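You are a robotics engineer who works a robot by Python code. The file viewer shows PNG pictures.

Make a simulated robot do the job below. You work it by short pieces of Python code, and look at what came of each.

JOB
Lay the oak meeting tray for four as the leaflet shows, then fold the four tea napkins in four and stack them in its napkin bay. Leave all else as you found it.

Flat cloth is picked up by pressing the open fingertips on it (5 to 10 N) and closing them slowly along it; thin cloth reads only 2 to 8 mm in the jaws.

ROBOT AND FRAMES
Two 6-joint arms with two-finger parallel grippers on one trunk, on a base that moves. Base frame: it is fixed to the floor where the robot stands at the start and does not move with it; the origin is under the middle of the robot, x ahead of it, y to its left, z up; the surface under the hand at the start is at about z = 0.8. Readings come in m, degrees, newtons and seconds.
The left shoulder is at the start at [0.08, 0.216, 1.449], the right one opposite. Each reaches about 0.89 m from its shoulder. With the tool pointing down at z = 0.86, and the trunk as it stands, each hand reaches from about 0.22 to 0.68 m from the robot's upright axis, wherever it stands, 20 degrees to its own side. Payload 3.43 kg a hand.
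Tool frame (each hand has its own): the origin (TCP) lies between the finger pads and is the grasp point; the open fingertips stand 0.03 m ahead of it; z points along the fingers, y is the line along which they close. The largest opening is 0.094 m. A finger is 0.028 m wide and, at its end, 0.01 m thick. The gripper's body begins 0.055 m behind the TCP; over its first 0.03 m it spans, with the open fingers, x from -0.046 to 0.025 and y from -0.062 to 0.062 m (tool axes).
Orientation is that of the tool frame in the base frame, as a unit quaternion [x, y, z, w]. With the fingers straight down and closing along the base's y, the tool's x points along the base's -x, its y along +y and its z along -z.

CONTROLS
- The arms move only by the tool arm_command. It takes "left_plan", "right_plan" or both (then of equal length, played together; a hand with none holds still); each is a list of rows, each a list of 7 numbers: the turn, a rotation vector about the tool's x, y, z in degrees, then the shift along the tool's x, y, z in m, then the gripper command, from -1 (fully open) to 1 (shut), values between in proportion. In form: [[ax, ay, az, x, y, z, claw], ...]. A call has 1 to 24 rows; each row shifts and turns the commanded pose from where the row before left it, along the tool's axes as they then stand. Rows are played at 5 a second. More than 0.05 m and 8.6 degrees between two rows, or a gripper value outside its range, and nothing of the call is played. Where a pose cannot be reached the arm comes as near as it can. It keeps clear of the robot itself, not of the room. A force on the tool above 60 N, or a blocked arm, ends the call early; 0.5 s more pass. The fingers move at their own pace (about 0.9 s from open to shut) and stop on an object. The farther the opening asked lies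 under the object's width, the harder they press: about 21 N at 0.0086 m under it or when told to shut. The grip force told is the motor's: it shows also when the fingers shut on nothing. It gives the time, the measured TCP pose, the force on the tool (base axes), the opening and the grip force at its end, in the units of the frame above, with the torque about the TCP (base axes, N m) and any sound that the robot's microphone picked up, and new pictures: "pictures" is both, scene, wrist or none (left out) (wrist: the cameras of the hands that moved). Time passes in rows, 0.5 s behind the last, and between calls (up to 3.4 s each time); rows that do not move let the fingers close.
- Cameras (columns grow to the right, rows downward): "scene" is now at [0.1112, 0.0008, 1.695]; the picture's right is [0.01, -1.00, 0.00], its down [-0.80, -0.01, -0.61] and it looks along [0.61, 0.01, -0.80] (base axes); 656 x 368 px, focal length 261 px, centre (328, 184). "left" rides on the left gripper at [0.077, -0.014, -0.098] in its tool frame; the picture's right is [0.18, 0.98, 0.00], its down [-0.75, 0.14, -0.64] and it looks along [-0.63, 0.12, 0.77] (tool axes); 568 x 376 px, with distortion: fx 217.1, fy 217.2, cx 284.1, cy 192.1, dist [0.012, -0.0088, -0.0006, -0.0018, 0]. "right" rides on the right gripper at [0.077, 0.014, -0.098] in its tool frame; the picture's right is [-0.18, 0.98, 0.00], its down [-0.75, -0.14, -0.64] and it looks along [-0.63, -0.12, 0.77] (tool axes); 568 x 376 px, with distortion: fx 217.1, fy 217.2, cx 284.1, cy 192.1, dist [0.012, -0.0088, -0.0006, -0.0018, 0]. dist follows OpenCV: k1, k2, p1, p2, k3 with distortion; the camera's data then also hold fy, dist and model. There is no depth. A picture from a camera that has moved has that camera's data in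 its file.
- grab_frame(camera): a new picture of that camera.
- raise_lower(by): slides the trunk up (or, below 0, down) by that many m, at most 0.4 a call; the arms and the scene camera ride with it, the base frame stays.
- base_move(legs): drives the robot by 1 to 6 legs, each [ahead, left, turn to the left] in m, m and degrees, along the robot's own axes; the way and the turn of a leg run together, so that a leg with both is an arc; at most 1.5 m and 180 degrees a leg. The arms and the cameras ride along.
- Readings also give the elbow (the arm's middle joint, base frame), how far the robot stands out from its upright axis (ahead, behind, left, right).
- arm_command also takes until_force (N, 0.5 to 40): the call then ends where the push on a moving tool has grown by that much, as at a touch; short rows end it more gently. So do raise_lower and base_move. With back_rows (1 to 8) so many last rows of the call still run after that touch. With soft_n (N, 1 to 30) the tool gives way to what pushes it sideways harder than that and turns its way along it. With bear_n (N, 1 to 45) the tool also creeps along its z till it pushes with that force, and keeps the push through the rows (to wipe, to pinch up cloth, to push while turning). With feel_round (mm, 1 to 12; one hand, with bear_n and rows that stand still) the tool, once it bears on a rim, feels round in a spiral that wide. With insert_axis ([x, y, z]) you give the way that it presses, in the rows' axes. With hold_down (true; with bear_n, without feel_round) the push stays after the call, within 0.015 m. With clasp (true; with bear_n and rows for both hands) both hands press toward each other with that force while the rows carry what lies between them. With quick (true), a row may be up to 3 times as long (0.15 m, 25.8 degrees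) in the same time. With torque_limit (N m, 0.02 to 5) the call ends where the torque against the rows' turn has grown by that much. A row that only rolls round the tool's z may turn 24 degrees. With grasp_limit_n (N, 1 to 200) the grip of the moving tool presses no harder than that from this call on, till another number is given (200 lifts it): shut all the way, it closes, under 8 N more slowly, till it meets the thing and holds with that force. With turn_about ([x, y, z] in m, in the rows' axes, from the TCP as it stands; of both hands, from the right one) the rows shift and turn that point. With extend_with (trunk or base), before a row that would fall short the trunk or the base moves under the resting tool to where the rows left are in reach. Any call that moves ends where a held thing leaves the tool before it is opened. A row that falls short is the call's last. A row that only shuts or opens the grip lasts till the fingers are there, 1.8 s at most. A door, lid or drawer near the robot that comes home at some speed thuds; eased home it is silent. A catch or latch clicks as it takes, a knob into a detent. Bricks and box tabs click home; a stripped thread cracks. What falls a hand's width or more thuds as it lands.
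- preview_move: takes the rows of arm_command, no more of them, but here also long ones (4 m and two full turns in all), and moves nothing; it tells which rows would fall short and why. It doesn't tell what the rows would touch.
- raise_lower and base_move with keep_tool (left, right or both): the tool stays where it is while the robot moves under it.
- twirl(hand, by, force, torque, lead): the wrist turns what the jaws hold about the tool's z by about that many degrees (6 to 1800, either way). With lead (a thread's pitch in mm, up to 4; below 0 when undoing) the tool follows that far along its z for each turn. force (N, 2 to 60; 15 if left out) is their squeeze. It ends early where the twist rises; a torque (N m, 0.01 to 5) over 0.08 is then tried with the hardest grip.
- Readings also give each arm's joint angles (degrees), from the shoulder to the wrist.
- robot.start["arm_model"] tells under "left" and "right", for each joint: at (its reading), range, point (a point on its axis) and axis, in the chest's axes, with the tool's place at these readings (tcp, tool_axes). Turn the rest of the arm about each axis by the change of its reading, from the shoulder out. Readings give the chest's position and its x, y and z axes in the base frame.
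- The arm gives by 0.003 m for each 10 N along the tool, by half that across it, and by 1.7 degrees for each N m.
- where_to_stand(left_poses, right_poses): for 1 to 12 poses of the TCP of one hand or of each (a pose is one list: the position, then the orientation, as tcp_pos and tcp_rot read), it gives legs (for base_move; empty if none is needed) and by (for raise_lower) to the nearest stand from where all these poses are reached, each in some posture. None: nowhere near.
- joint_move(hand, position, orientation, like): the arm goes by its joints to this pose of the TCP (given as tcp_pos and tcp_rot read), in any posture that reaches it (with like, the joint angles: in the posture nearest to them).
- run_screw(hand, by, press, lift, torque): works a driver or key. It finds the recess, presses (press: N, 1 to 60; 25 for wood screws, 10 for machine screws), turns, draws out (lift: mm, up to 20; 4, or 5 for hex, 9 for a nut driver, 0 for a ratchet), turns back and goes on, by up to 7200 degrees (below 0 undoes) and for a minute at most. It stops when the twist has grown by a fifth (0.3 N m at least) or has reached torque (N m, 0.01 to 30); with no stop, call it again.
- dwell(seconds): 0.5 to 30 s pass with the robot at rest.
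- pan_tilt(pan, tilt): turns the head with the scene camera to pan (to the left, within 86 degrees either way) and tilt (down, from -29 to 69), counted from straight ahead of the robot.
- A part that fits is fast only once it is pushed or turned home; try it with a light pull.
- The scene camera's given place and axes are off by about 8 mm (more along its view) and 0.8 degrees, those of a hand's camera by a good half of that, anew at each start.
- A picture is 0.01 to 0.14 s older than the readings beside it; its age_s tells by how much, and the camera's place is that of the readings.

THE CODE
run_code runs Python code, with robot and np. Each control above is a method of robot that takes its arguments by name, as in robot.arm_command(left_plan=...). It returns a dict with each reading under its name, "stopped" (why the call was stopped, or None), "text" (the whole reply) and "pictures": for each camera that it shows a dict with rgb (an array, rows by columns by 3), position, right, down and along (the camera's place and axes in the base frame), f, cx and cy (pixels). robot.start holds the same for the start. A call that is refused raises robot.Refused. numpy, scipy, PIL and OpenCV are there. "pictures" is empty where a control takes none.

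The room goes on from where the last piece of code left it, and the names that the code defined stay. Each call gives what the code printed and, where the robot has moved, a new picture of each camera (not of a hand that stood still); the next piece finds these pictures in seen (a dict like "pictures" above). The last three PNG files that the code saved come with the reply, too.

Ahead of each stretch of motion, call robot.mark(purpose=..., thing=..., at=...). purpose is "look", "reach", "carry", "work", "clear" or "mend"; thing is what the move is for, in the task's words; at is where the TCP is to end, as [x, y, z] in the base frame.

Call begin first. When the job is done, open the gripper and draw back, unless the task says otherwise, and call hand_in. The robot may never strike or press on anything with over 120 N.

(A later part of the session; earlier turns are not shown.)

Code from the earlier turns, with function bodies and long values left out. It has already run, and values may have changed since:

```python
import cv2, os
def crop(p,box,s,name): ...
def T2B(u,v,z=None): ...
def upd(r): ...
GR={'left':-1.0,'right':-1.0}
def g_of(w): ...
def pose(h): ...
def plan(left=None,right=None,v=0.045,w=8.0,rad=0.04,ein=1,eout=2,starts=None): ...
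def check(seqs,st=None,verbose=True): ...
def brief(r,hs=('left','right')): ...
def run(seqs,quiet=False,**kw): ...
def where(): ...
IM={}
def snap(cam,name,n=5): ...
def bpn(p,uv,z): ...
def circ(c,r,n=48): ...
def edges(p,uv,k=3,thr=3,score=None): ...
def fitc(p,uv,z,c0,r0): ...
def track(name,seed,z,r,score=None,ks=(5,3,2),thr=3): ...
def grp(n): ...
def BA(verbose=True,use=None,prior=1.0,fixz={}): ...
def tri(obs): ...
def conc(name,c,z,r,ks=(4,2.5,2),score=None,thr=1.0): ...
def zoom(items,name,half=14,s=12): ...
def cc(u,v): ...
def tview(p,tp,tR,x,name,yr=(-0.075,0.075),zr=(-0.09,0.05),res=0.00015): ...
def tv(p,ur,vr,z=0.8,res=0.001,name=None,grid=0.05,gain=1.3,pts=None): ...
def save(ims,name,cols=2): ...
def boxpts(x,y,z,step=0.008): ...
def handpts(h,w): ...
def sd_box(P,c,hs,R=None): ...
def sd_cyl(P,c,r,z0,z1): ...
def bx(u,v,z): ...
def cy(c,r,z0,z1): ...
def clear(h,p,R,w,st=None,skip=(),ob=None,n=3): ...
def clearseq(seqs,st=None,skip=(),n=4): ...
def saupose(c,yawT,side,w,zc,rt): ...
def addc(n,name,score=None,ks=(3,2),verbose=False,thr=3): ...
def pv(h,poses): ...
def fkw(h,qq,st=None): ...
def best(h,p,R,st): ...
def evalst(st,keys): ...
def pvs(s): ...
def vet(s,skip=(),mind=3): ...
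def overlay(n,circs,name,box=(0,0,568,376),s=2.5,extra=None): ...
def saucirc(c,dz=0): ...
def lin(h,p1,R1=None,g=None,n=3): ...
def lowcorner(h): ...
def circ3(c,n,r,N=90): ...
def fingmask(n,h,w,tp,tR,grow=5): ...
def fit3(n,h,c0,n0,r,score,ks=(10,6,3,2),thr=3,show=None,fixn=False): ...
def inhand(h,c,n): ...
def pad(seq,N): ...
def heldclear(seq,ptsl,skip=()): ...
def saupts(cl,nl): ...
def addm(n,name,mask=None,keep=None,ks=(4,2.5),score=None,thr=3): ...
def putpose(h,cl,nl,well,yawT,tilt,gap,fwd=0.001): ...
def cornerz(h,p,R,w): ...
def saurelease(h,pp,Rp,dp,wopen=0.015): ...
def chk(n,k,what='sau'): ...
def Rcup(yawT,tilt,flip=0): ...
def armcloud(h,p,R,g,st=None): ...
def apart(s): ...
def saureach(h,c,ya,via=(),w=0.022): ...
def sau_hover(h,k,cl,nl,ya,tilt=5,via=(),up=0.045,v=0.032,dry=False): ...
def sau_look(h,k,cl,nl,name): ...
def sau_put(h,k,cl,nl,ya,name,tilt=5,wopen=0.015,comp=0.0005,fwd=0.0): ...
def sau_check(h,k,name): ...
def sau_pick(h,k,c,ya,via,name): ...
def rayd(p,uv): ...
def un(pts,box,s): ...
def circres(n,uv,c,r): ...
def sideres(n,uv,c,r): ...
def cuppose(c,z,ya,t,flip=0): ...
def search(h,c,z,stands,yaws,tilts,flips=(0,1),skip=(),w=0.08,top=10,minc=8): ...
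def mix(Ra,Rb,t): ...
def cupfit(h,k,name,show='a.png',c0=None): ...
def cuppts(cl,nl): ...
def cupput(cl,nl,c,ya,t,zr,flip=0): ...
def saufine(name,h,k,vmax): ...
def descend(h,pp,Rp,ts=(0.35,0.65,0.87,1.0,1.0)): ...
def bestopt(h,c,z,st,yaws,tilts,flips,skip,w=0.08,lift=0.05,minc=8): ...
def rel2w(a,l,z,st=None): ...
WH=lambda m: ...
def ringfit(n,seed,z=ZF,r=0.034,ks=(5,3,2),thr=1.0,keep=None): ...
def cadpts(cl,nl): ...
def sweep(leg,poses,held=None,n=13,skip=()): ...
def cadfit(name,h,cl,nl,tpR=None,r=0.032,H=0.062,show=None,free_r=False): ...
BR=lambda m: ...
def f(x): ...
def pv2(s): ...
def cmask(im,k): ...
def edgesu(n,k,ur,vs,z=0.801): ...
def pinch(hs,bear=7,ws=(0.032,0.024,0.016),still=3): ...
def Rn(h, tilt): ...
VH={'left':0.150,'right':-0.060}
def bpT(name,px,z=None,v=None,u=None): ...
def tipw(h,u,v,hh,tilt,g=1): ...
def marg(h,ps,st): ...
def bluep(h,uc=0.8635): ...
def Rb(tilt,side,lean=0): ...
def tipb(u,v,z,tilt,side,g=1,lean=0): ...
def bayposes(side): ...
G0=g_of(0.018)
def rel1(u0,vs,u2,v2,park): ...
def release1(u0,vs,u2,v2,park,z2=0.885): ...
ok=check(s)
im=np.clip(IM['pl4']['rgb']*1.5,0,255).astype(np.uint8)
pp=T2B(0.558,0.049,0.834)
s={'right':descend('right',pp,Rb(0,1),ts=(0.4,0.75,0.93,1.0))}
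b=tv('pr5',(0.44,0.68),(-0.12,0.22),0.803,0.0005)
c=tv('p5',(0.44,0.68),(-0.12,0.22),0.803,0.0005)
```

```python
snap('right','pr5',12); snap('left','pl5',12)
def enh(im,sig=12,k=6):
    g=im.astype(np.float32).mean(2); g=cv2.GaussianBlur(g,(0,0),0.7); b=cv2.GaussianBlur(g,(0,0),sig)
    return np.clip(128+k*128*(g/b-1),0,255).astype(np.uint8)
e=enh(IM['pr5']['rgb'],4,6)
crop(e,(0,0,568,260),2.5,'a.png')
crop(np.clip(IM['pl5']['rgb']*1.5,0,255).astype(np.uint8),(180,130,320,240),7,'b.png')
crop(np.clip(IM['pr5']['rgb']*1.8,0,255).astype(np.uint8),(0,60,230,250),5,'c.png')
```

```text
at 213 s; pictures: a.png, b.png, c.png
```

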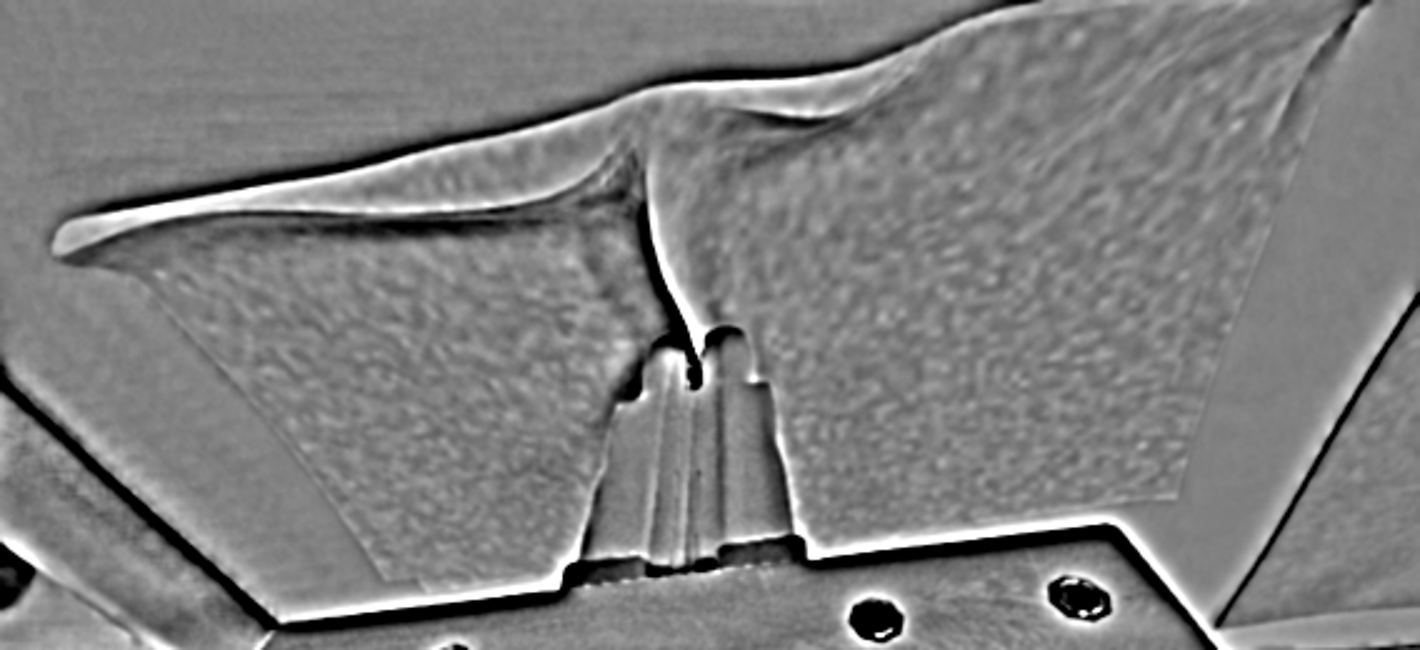

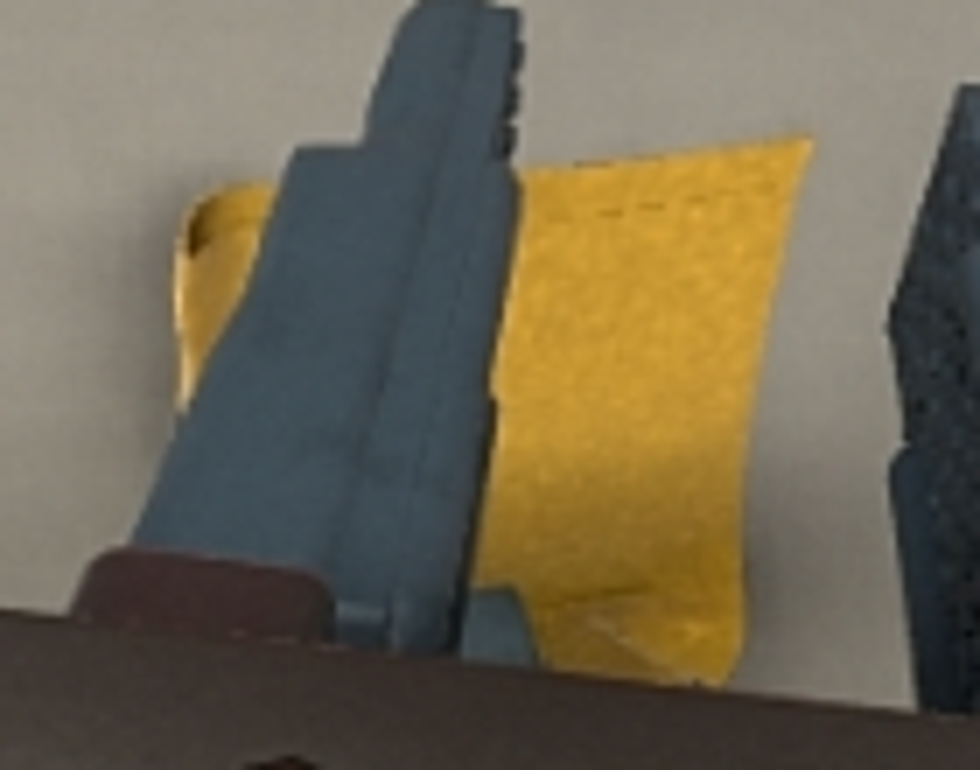

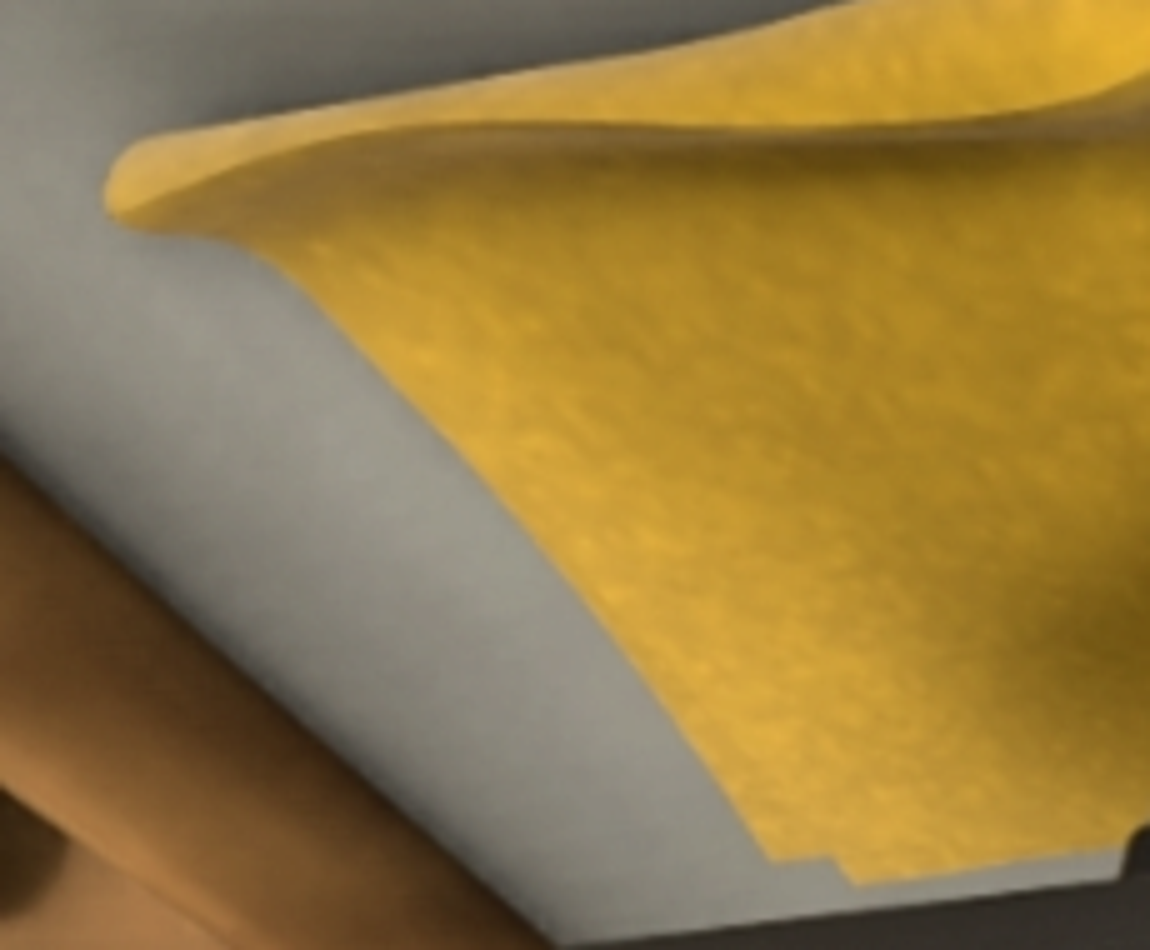

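```python
s=plan(right=[(T2B(0.558,0.049,0.866),Rb(3,1),1)],v=0.012,ein=1,eout=1)
robot.mark(purpose='work',thing='yellow napkin (second fold)',at=[float(x) for x in T2B(0.6,0.05,1.04)])
r=run(s)
snap('scene','p6',3); snap('right','pr6',6); snap('left','pl6',8)
b=tv('pr6',(0.44,0.68),(-0.12,0.22),0.803,0.0005); c=tv('p6',(0.44,0.68),(-0.12,0.22),0.803,0.0005);save([b,c],'a.png',2)
crop(np.clip(IM['pl6']['rgb']*1.5,0,255).astype(np.uint8),(180,130,320,240),7,'b.png')
```

```text
right T [0.5577 0.0484 0.8645] F [-0.6, -1.8, -2.5] w 0.0021 gf 11.7 q [-30.6, 8.5, 0.0, 88.9, 2.3, -95.7, 31.2]
t 213.7 stopped: None chest z 1.4182 ["right joints allow a turn about the tool's z of: [140.0, -200.0]"]
at 214 s; pictures: scene, right, a.png, b.png
```

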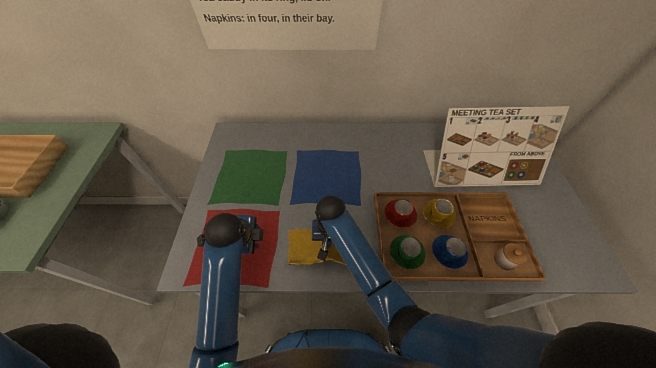

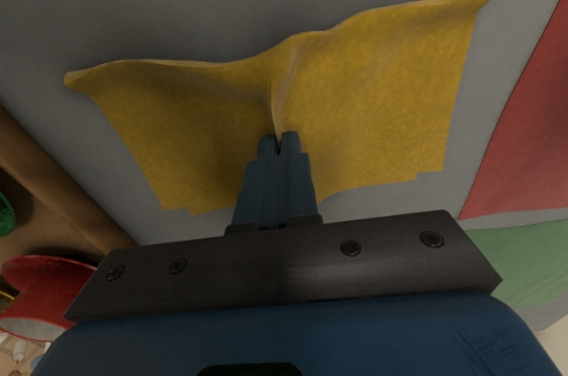

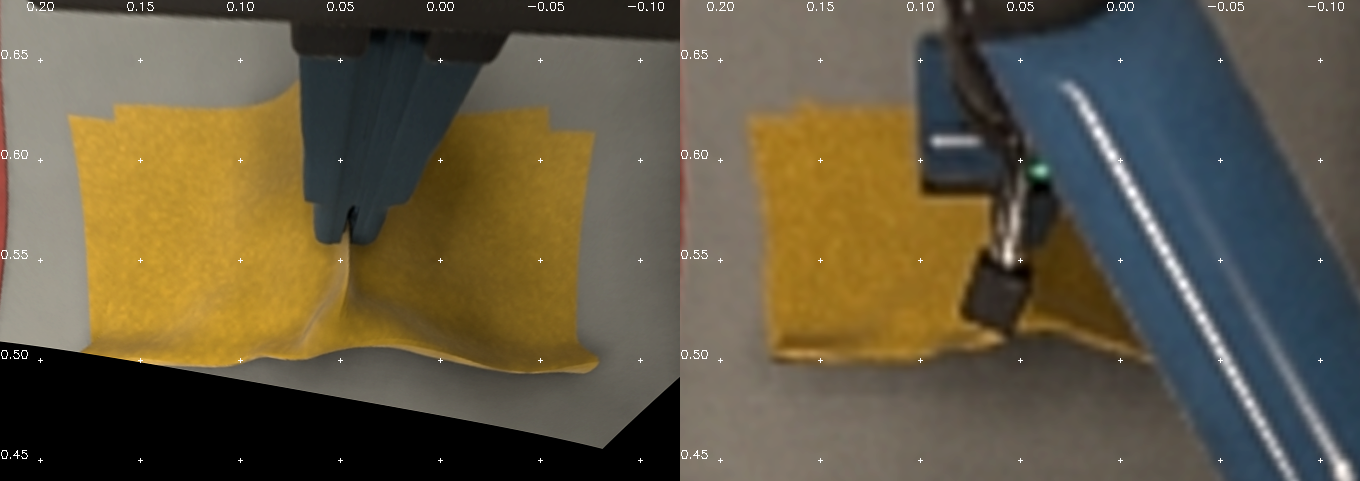

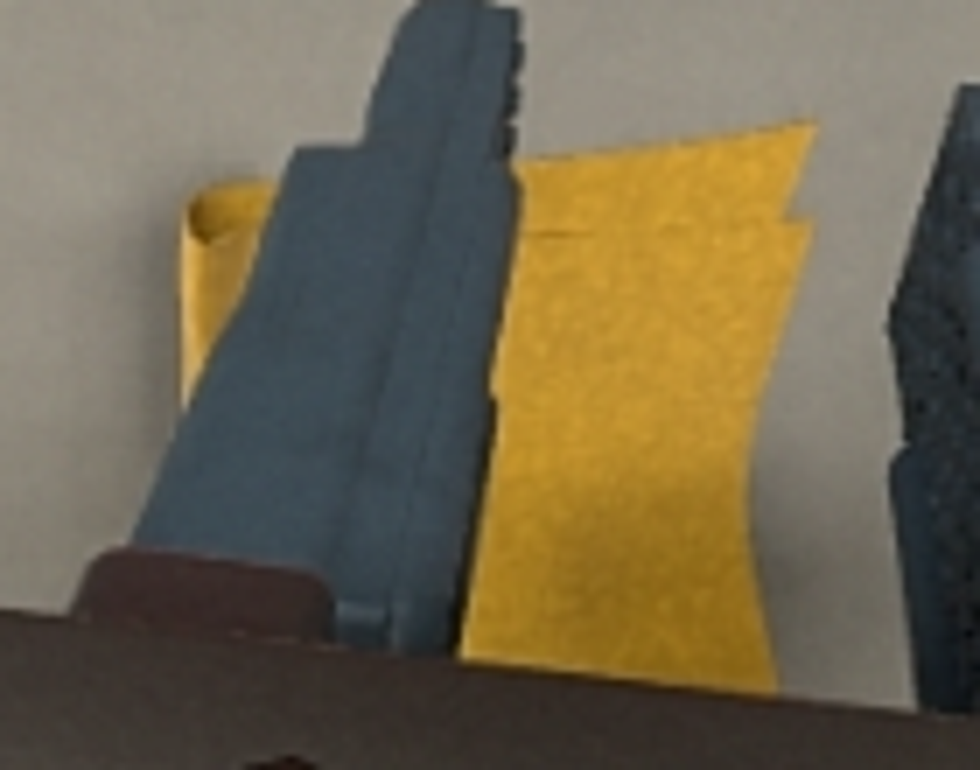

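```python
robot.mark(purpose='mend',thing='yellow napkin (only the upper layer was pinched)',at=[float(x) for x in T2B(0.558,0.049,0.832)])
s=plan(right=[(T2B(0.558,0.049,0.833),Rb(0,1),1)],v=0.012,ein=1,eout=2)
r=run(s)
rows=[[0,0,0,0,0,0,1]]*2+[[0,0,0,0,0,0,g_of(w)] for w in (0.013,0.019,0.025,0.031,0.037,0.043)]
r=upd(robot.arm_command(right_plan=rows,bear_n=6)); GR['right']=g_of(0.043); brief(r,('right',))
snap('scene','p7',3); snap('right','pr7',6); snap('left','pl7',8)
b=tv('pr7',(0.44,0.68),(-0.12,0.22),0.803,0.0005); c=tv('p7',(0.44,0.68),(-0.12,0.22),0.803,0.0005);save([b,c],'a.png',2)
crop(np.clip(IM['pl7']['rgb']*1.5,0,255).astype(np.uint8),(180,130,320,240),7,'b.png')
```

```text
right T [0.5586 0.0494 0.8322] F [-0.7, -0.3, 0.3] w 0.0021 gf 11.8 q [-31.7, 10.1, 0.0, 81.1, 0.2, -91.3, 31.9]
t 215.3 stopped: None chest z 1.4182 ["right joints allow a turn about the tool's z of: [140.0, -200.0]"]
right T [0.5582 0.0501 0.8313] F [-0.1, 2.0, 5.8] w 0.0426 gf 0.1 q [-31.8, 9.9, 0.0, 81.1, 0.0, -90.8, 32.1]
t 217.5 stopped: None chest z 1.4183 ["right joints allow a turn about the tool's z of: [140.0, -200.0]"]
at 218 s; pictures: scene, right, a.png, b.png
```

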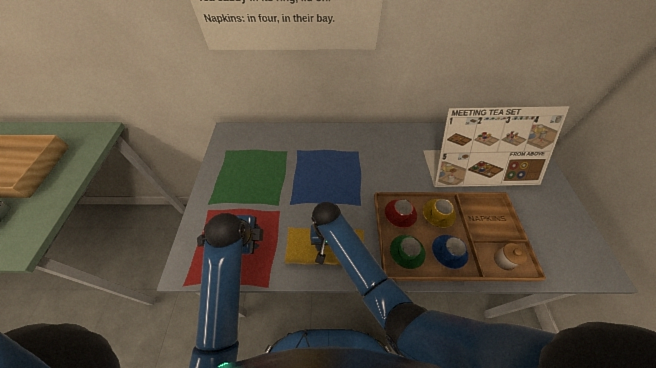

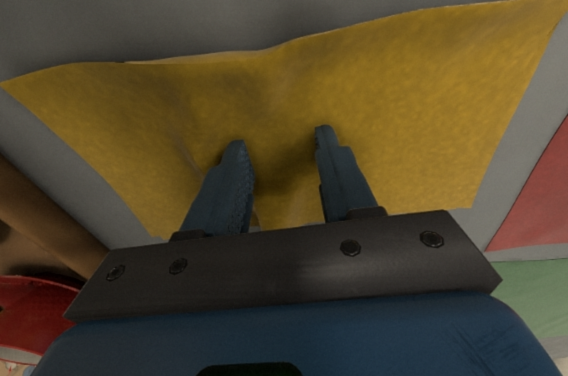

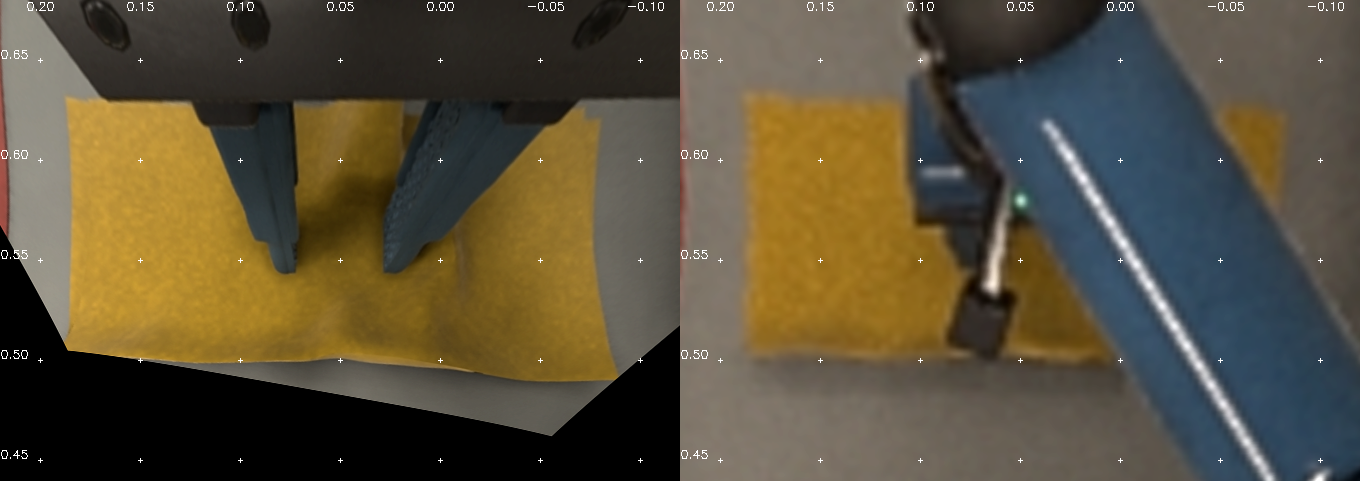

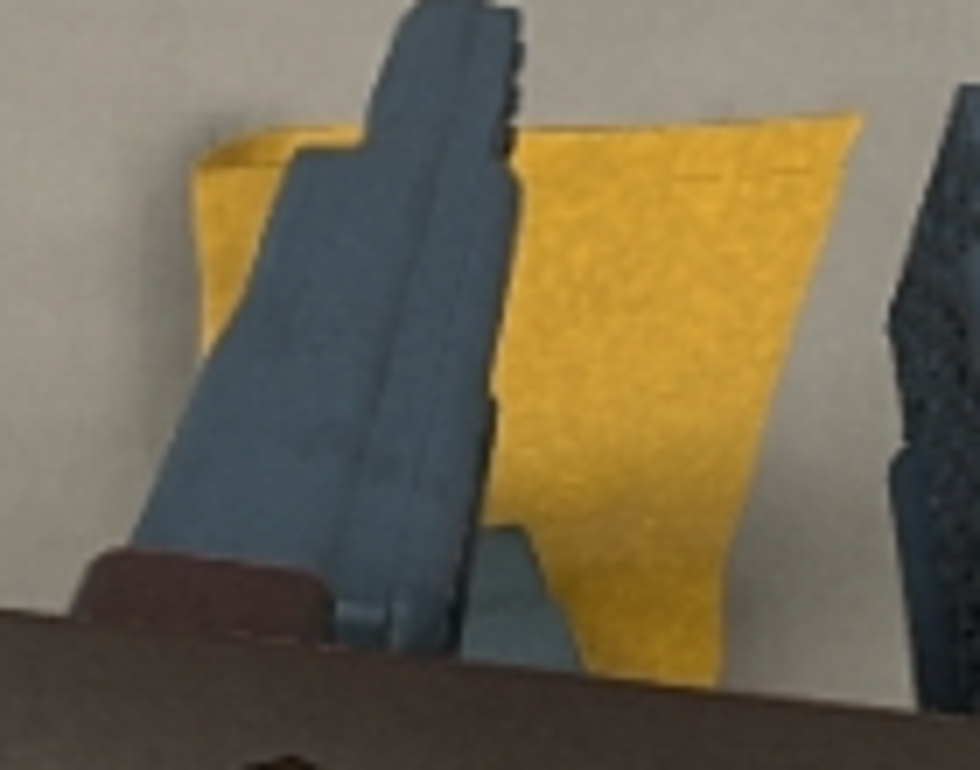

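```python
R0=Rb(0,1)
s={'right':[(T2B(0.558,0.050,0.842),R0,g_of(0.043)),(T2B(0.558,0.050,0.855),R0,g_of(0.05)),(T2B(0.558,0.051,0.860),R0,g_of(0.064))]}
r=run(s)
snap('scene','p8',3); snap('right','pr8',8); snap('left','pl8',8)
b=tv('pr8',(0.44,0.68),(-0.12,0.22),0.803,0.0005); c=tv('p8',(0.44,0.68),(-0.12,0.22),0.803,0.0005);save([b,c],'a.png',2)
crop(np.clip(IM['pl8']['rgb']*1.5,0,255).astype(np.uint8),(180,130,320,240),7,'b.png')
```

```text
right T [0.5577 0.0497 0.8572] F [0.1, 0.3, -2.3] w 0.0636 gf 0.1 q [-31.8, 9.7, 0.0, 86.0, 0.2, -95.9, 32.4]
t 218.5 stopped: None chest z 1.4182 ["right joints allow a turn about the tool's z of: [140.0, -200.0]"]
at 219 s; pictures: scene, right, a.png, b.png
```

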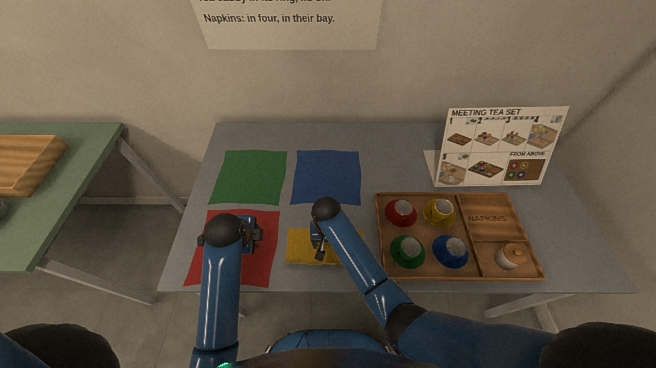

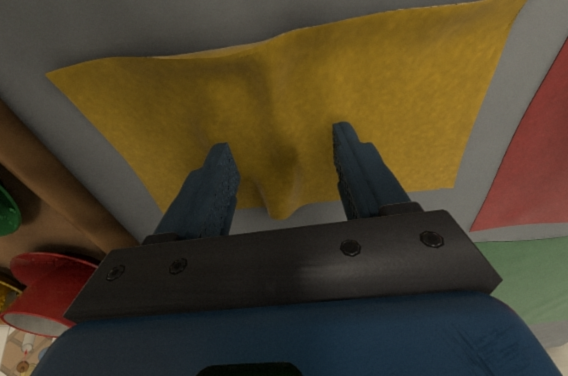

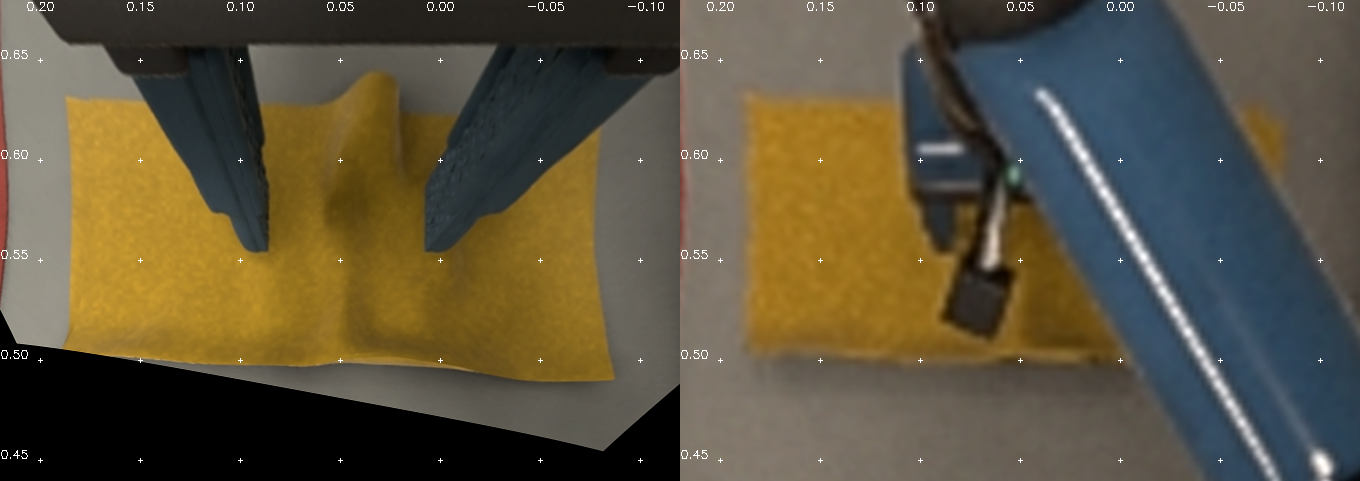

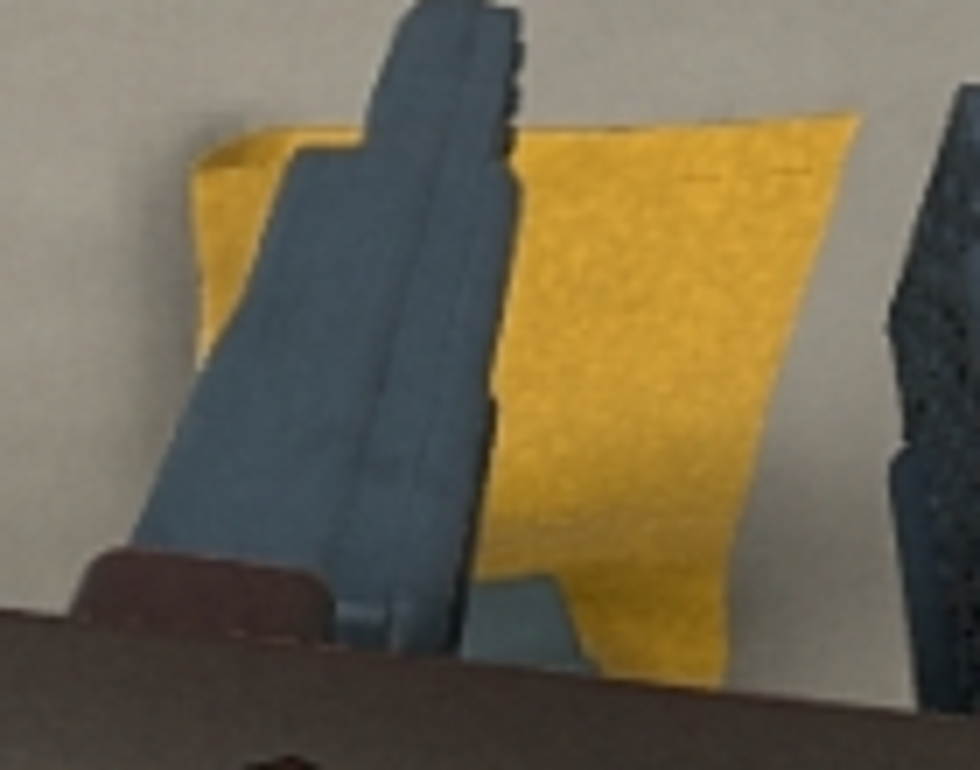

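```python
pp=T2B(0.558,0.049,0.8335)
robot.mark(purpose='work',thing='yellow napkin (second fold)',at=[float(x) for x in pp])
r=run({'right':descend('right',pp,R0,ts=(0.5,0.85,1.0))},quiet=True)
ws=np.arange(0.0605,0.028,-0.0035)
rows=[[0,0,0,0,0,0,GR['right']]]*4+[[0,0,0,0,0,0,g_of(w)] for w in ws]
r=upd(robot.arm_command(right_plan=rows,bear_n=9.5)); GR['right']=g_of(ws[-1]); brief(r,('right',))
snap('scene','p9',3); snap('right','pr9',8); snap('left','pl9',8)
b=tv('pr9',(0.44,0.68),(-0.12,0.22),0.803,0.0005); c=tv('p9',(0.44,0.68),(-0.12,0.22),0.803,0.0005);save([b,c],'a.png',2)
crop(np.clip(IM['pl9']['rgb']*1.5,0,255).astype(np.uint8),(180,130,320,240),7,'b.png')
```

```text
right T [0.5592 0.05   0.8312] F [-2.6, -1.0, 10.8] w 0.0294 gf 1.5 q [-31.8, 10.2, 0.0, 80.7, 0.0, -90.8, 32.1]
t 224.5 stopped: None chest z 1.4182 ["right joints allow a turn about the tool's z of: [140.0, -200.0]"]
at 225 s; pictures: scene, right, a.png, b.png
```

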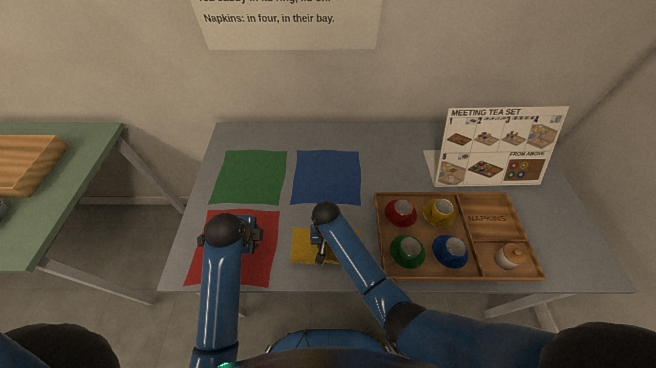

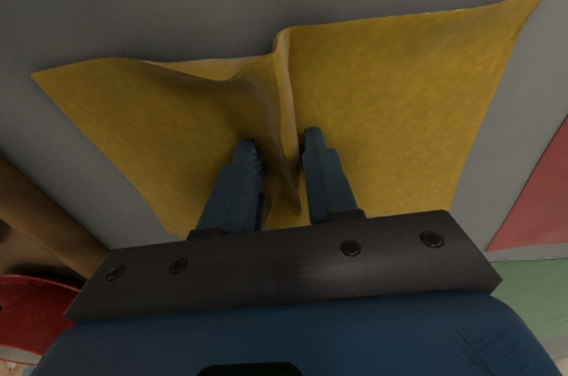

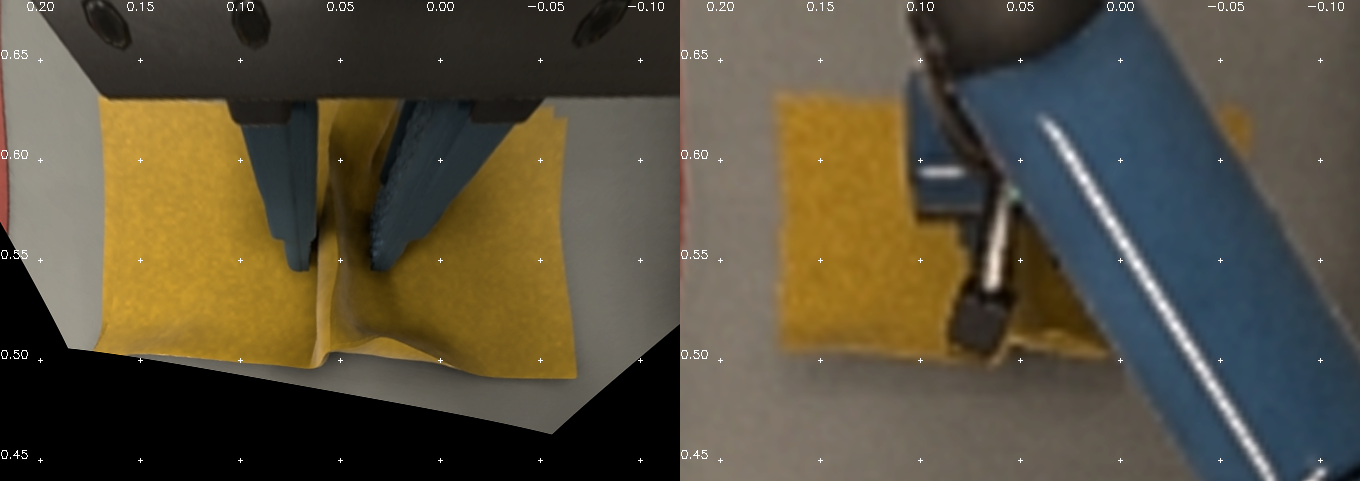

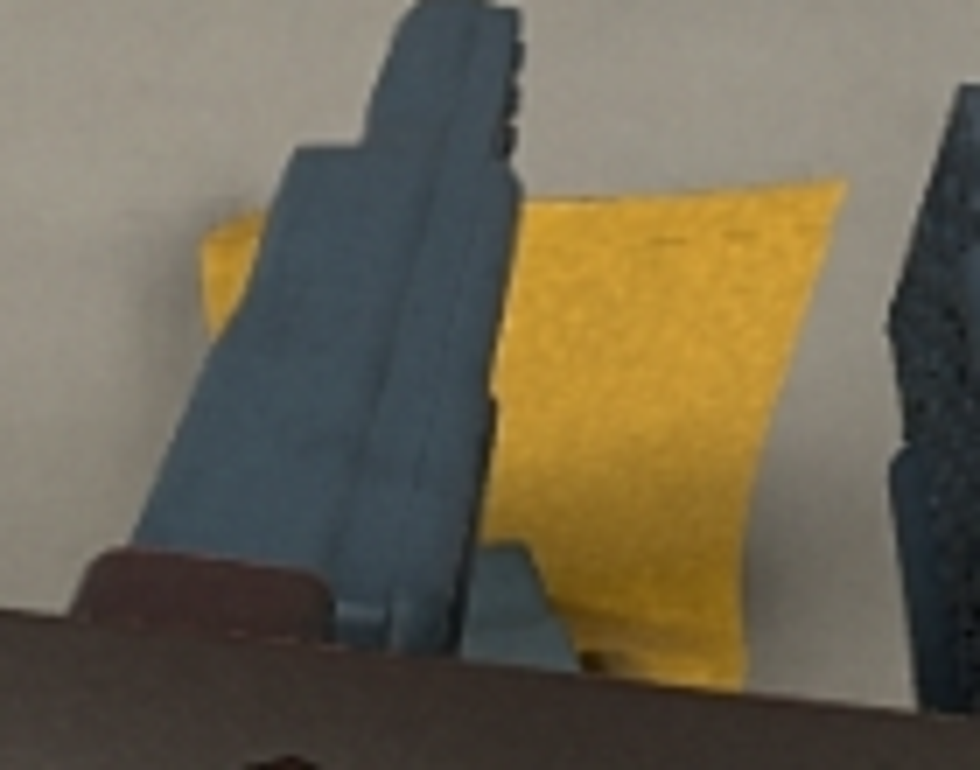

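```python
ws=[0.0255,0.022,0.0185]
rows=[[0,0,0,0,0,0,g_of(w)] for w in ws]+[[0,0,0,0,0,0,1]]
r=upd(robot.arm_command(right_plan=rows,bear_n=9.5,grasp_limit_n=20)); GR['right']=1; brief(r,('right',))
snap('scene','p10',3); snap('right','pr10',8); snap('left','pl10',8)
b=tv('pr10',(0.44,0.68),(-0.12,0.22),0.803,0.0005); c=tv('p10',(0.44,0.68),(-0.12,0.22),0.803,0.0005);save([b,c],'a.png',2)
crop(np.clip(IM['pl10']['rgb']*1.5,0,255).astype(np.uint8),(180,130,320,240),7,'b.png')
```

```text
right T [0.5594 0.0499 0.8312] F [-1.2, -0.2, 9.5] w 0.0027 gf 7.0 q [-31.7, 10.2, 0.0, 80.7, 0.2, -90.8, 31.8]
t 231.1 stopped: None chest z 1.4182 ["right joints allow a turn about the tool's z of: [140.0, -200.0]"]
at 231 s; pictures: scene, right, a.png, b.png
```

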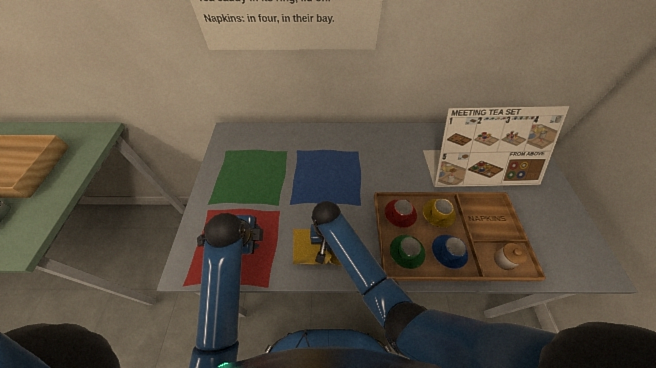

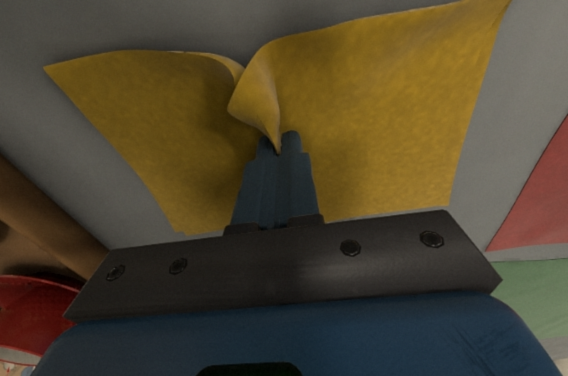

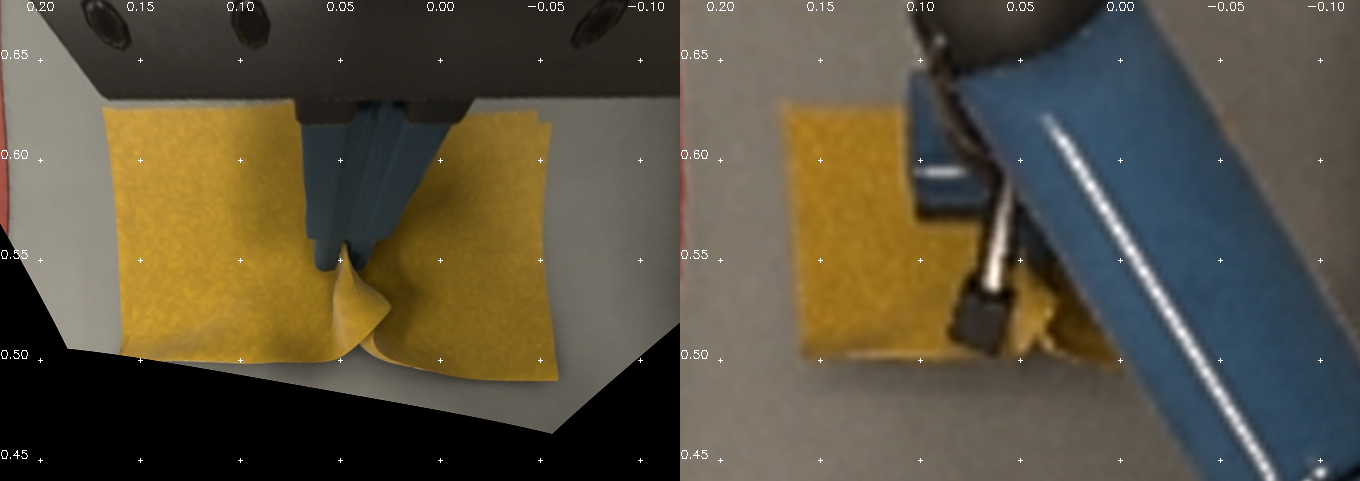

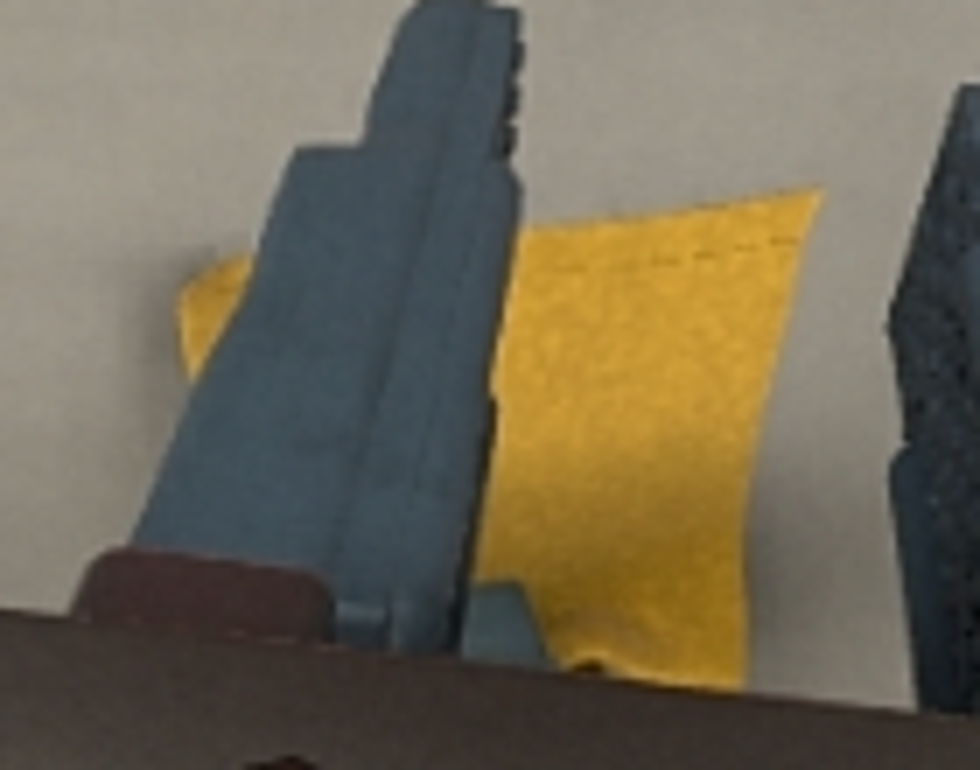

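```python
s=plan(right=[(T2B(0.558,0.050,0.872),Rb(2,1),1)],v=0.012,ein=1,eout=1)
r=run(s)
snap('scene','p11',3); snap('right','pr11',6); snap('left','pl11',8)
b=tv('pr11',(0.44,0.68),(-0.12,0.22),0.803,0.0005); c=tv('p11',(0.44,0.68),(-0.12,0.22),0.803,0.0005);save([b,c],'a.png',2)
crop(np.clip(IM['pl11']['rgb']*1.5,0,255).astype(np.uint8),(180,130,320,240),7,'b.png')
```

```text
right T [0.5567 0.0496 0.8674] F [-0.1, -0.3, -1.6] w 0.0027 gf 7.0 q [-31.4, 9.0, 0.0, 88.8, 1.2, -96.9, 32.0]
t 232.4 stopped: None chest z 1.4182 ["right joints allow a turn about the tool's z of: [140.0, -200.0]"]
at 232 s; pictures: scene, right, a.png, b.png
```

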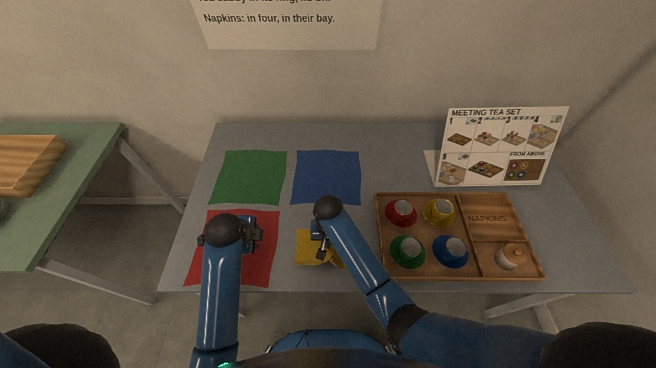

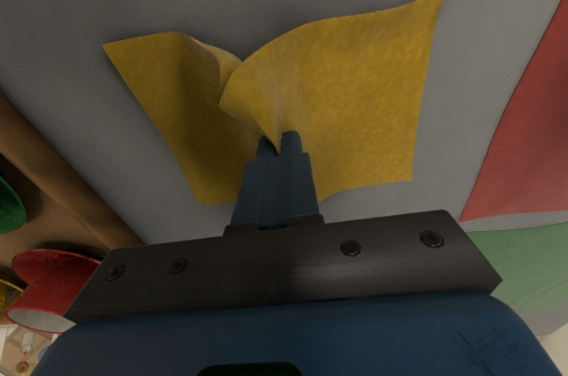

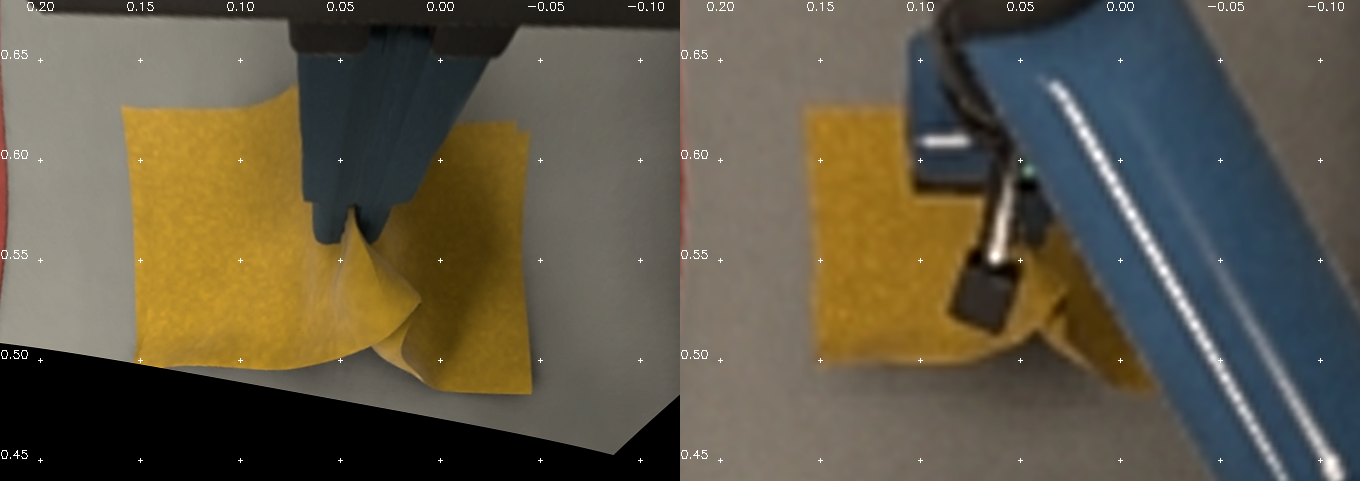

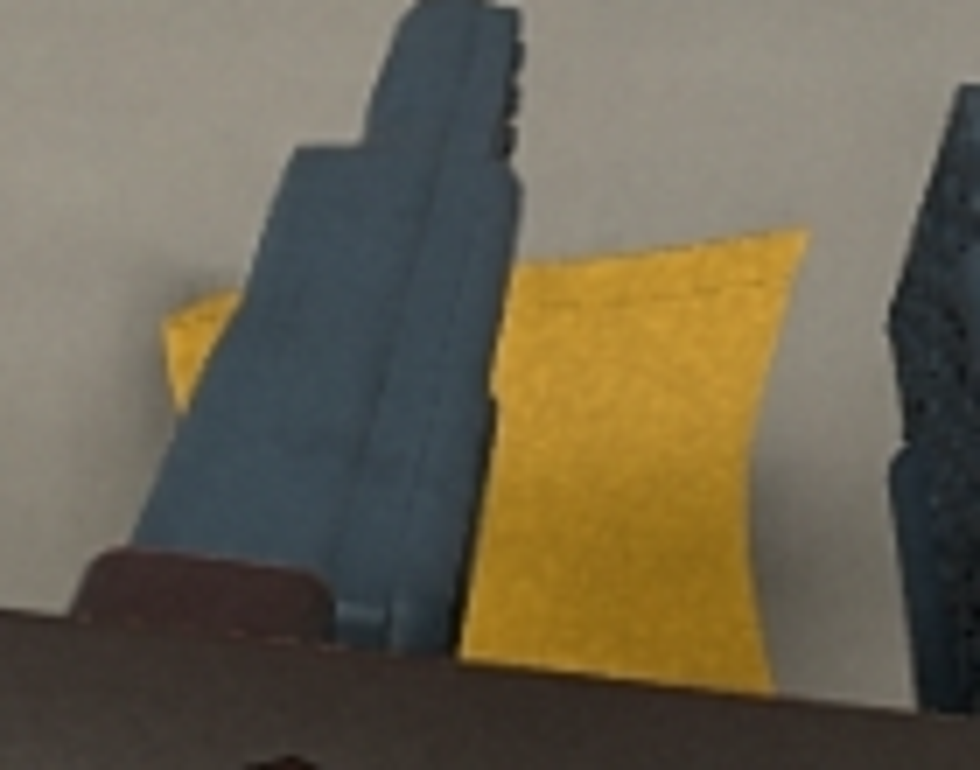

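```python
CARRY=lambda v,u=0.684,z=1.012: tipb(u,v,z,25,1,lean=3)
s=plan(right=[tipb(0.56,0.052,0.925,10,1),CARRY(0.052)],v=0.025,w=5,rad=0.04,ein=1,eout=3)
print(len(s['right'])); ok=check(s); apart(s)
robot.mark(purpose='carry',thing='yellow napkin',at=[float(x) for x in T2B(0.669,-0.60,0.845)])
if ok and pv2(s): r=run(s)
snap('scene','p12',3); snap('right','pr12',4); snap('left','pl12',4)
crop(np.clip(IM['pr12']['rgb']*1.6,0,255).astype(np.uint8),(150,20,400,240),4,'a.png')
crop(np.clip(IM['p12']['rgb']*1.6,0,255).astype(np.uint8),(280,140,400,240),8,'b.png')
save([IM['pl12']['rgb']],'c.png',1)
```

```text
12
right rows 12 min margin 6.5 at 5 end q [ -14.   25.    0.   94.   24. -107.   24.] max dq 4.0 elbow z min 1.065
 hands apart mm 122 at 0
 preview every row is in reach
right T [0.6838 0.0389 1.0381] F [-1.7, -0.7, -0.3] w 0.0027 gf 7.1 q [-14.4, 25.3, 0.0, 92.8, 25.0, -107.0, 24.3]
t 235.3 stopped: None chest z 1.4182 ["right joints allow a turn about the tool's z of: [140.0, -190.0]"]
at 236 s; pictures: scene, right, a.png, b.png, c.png
```

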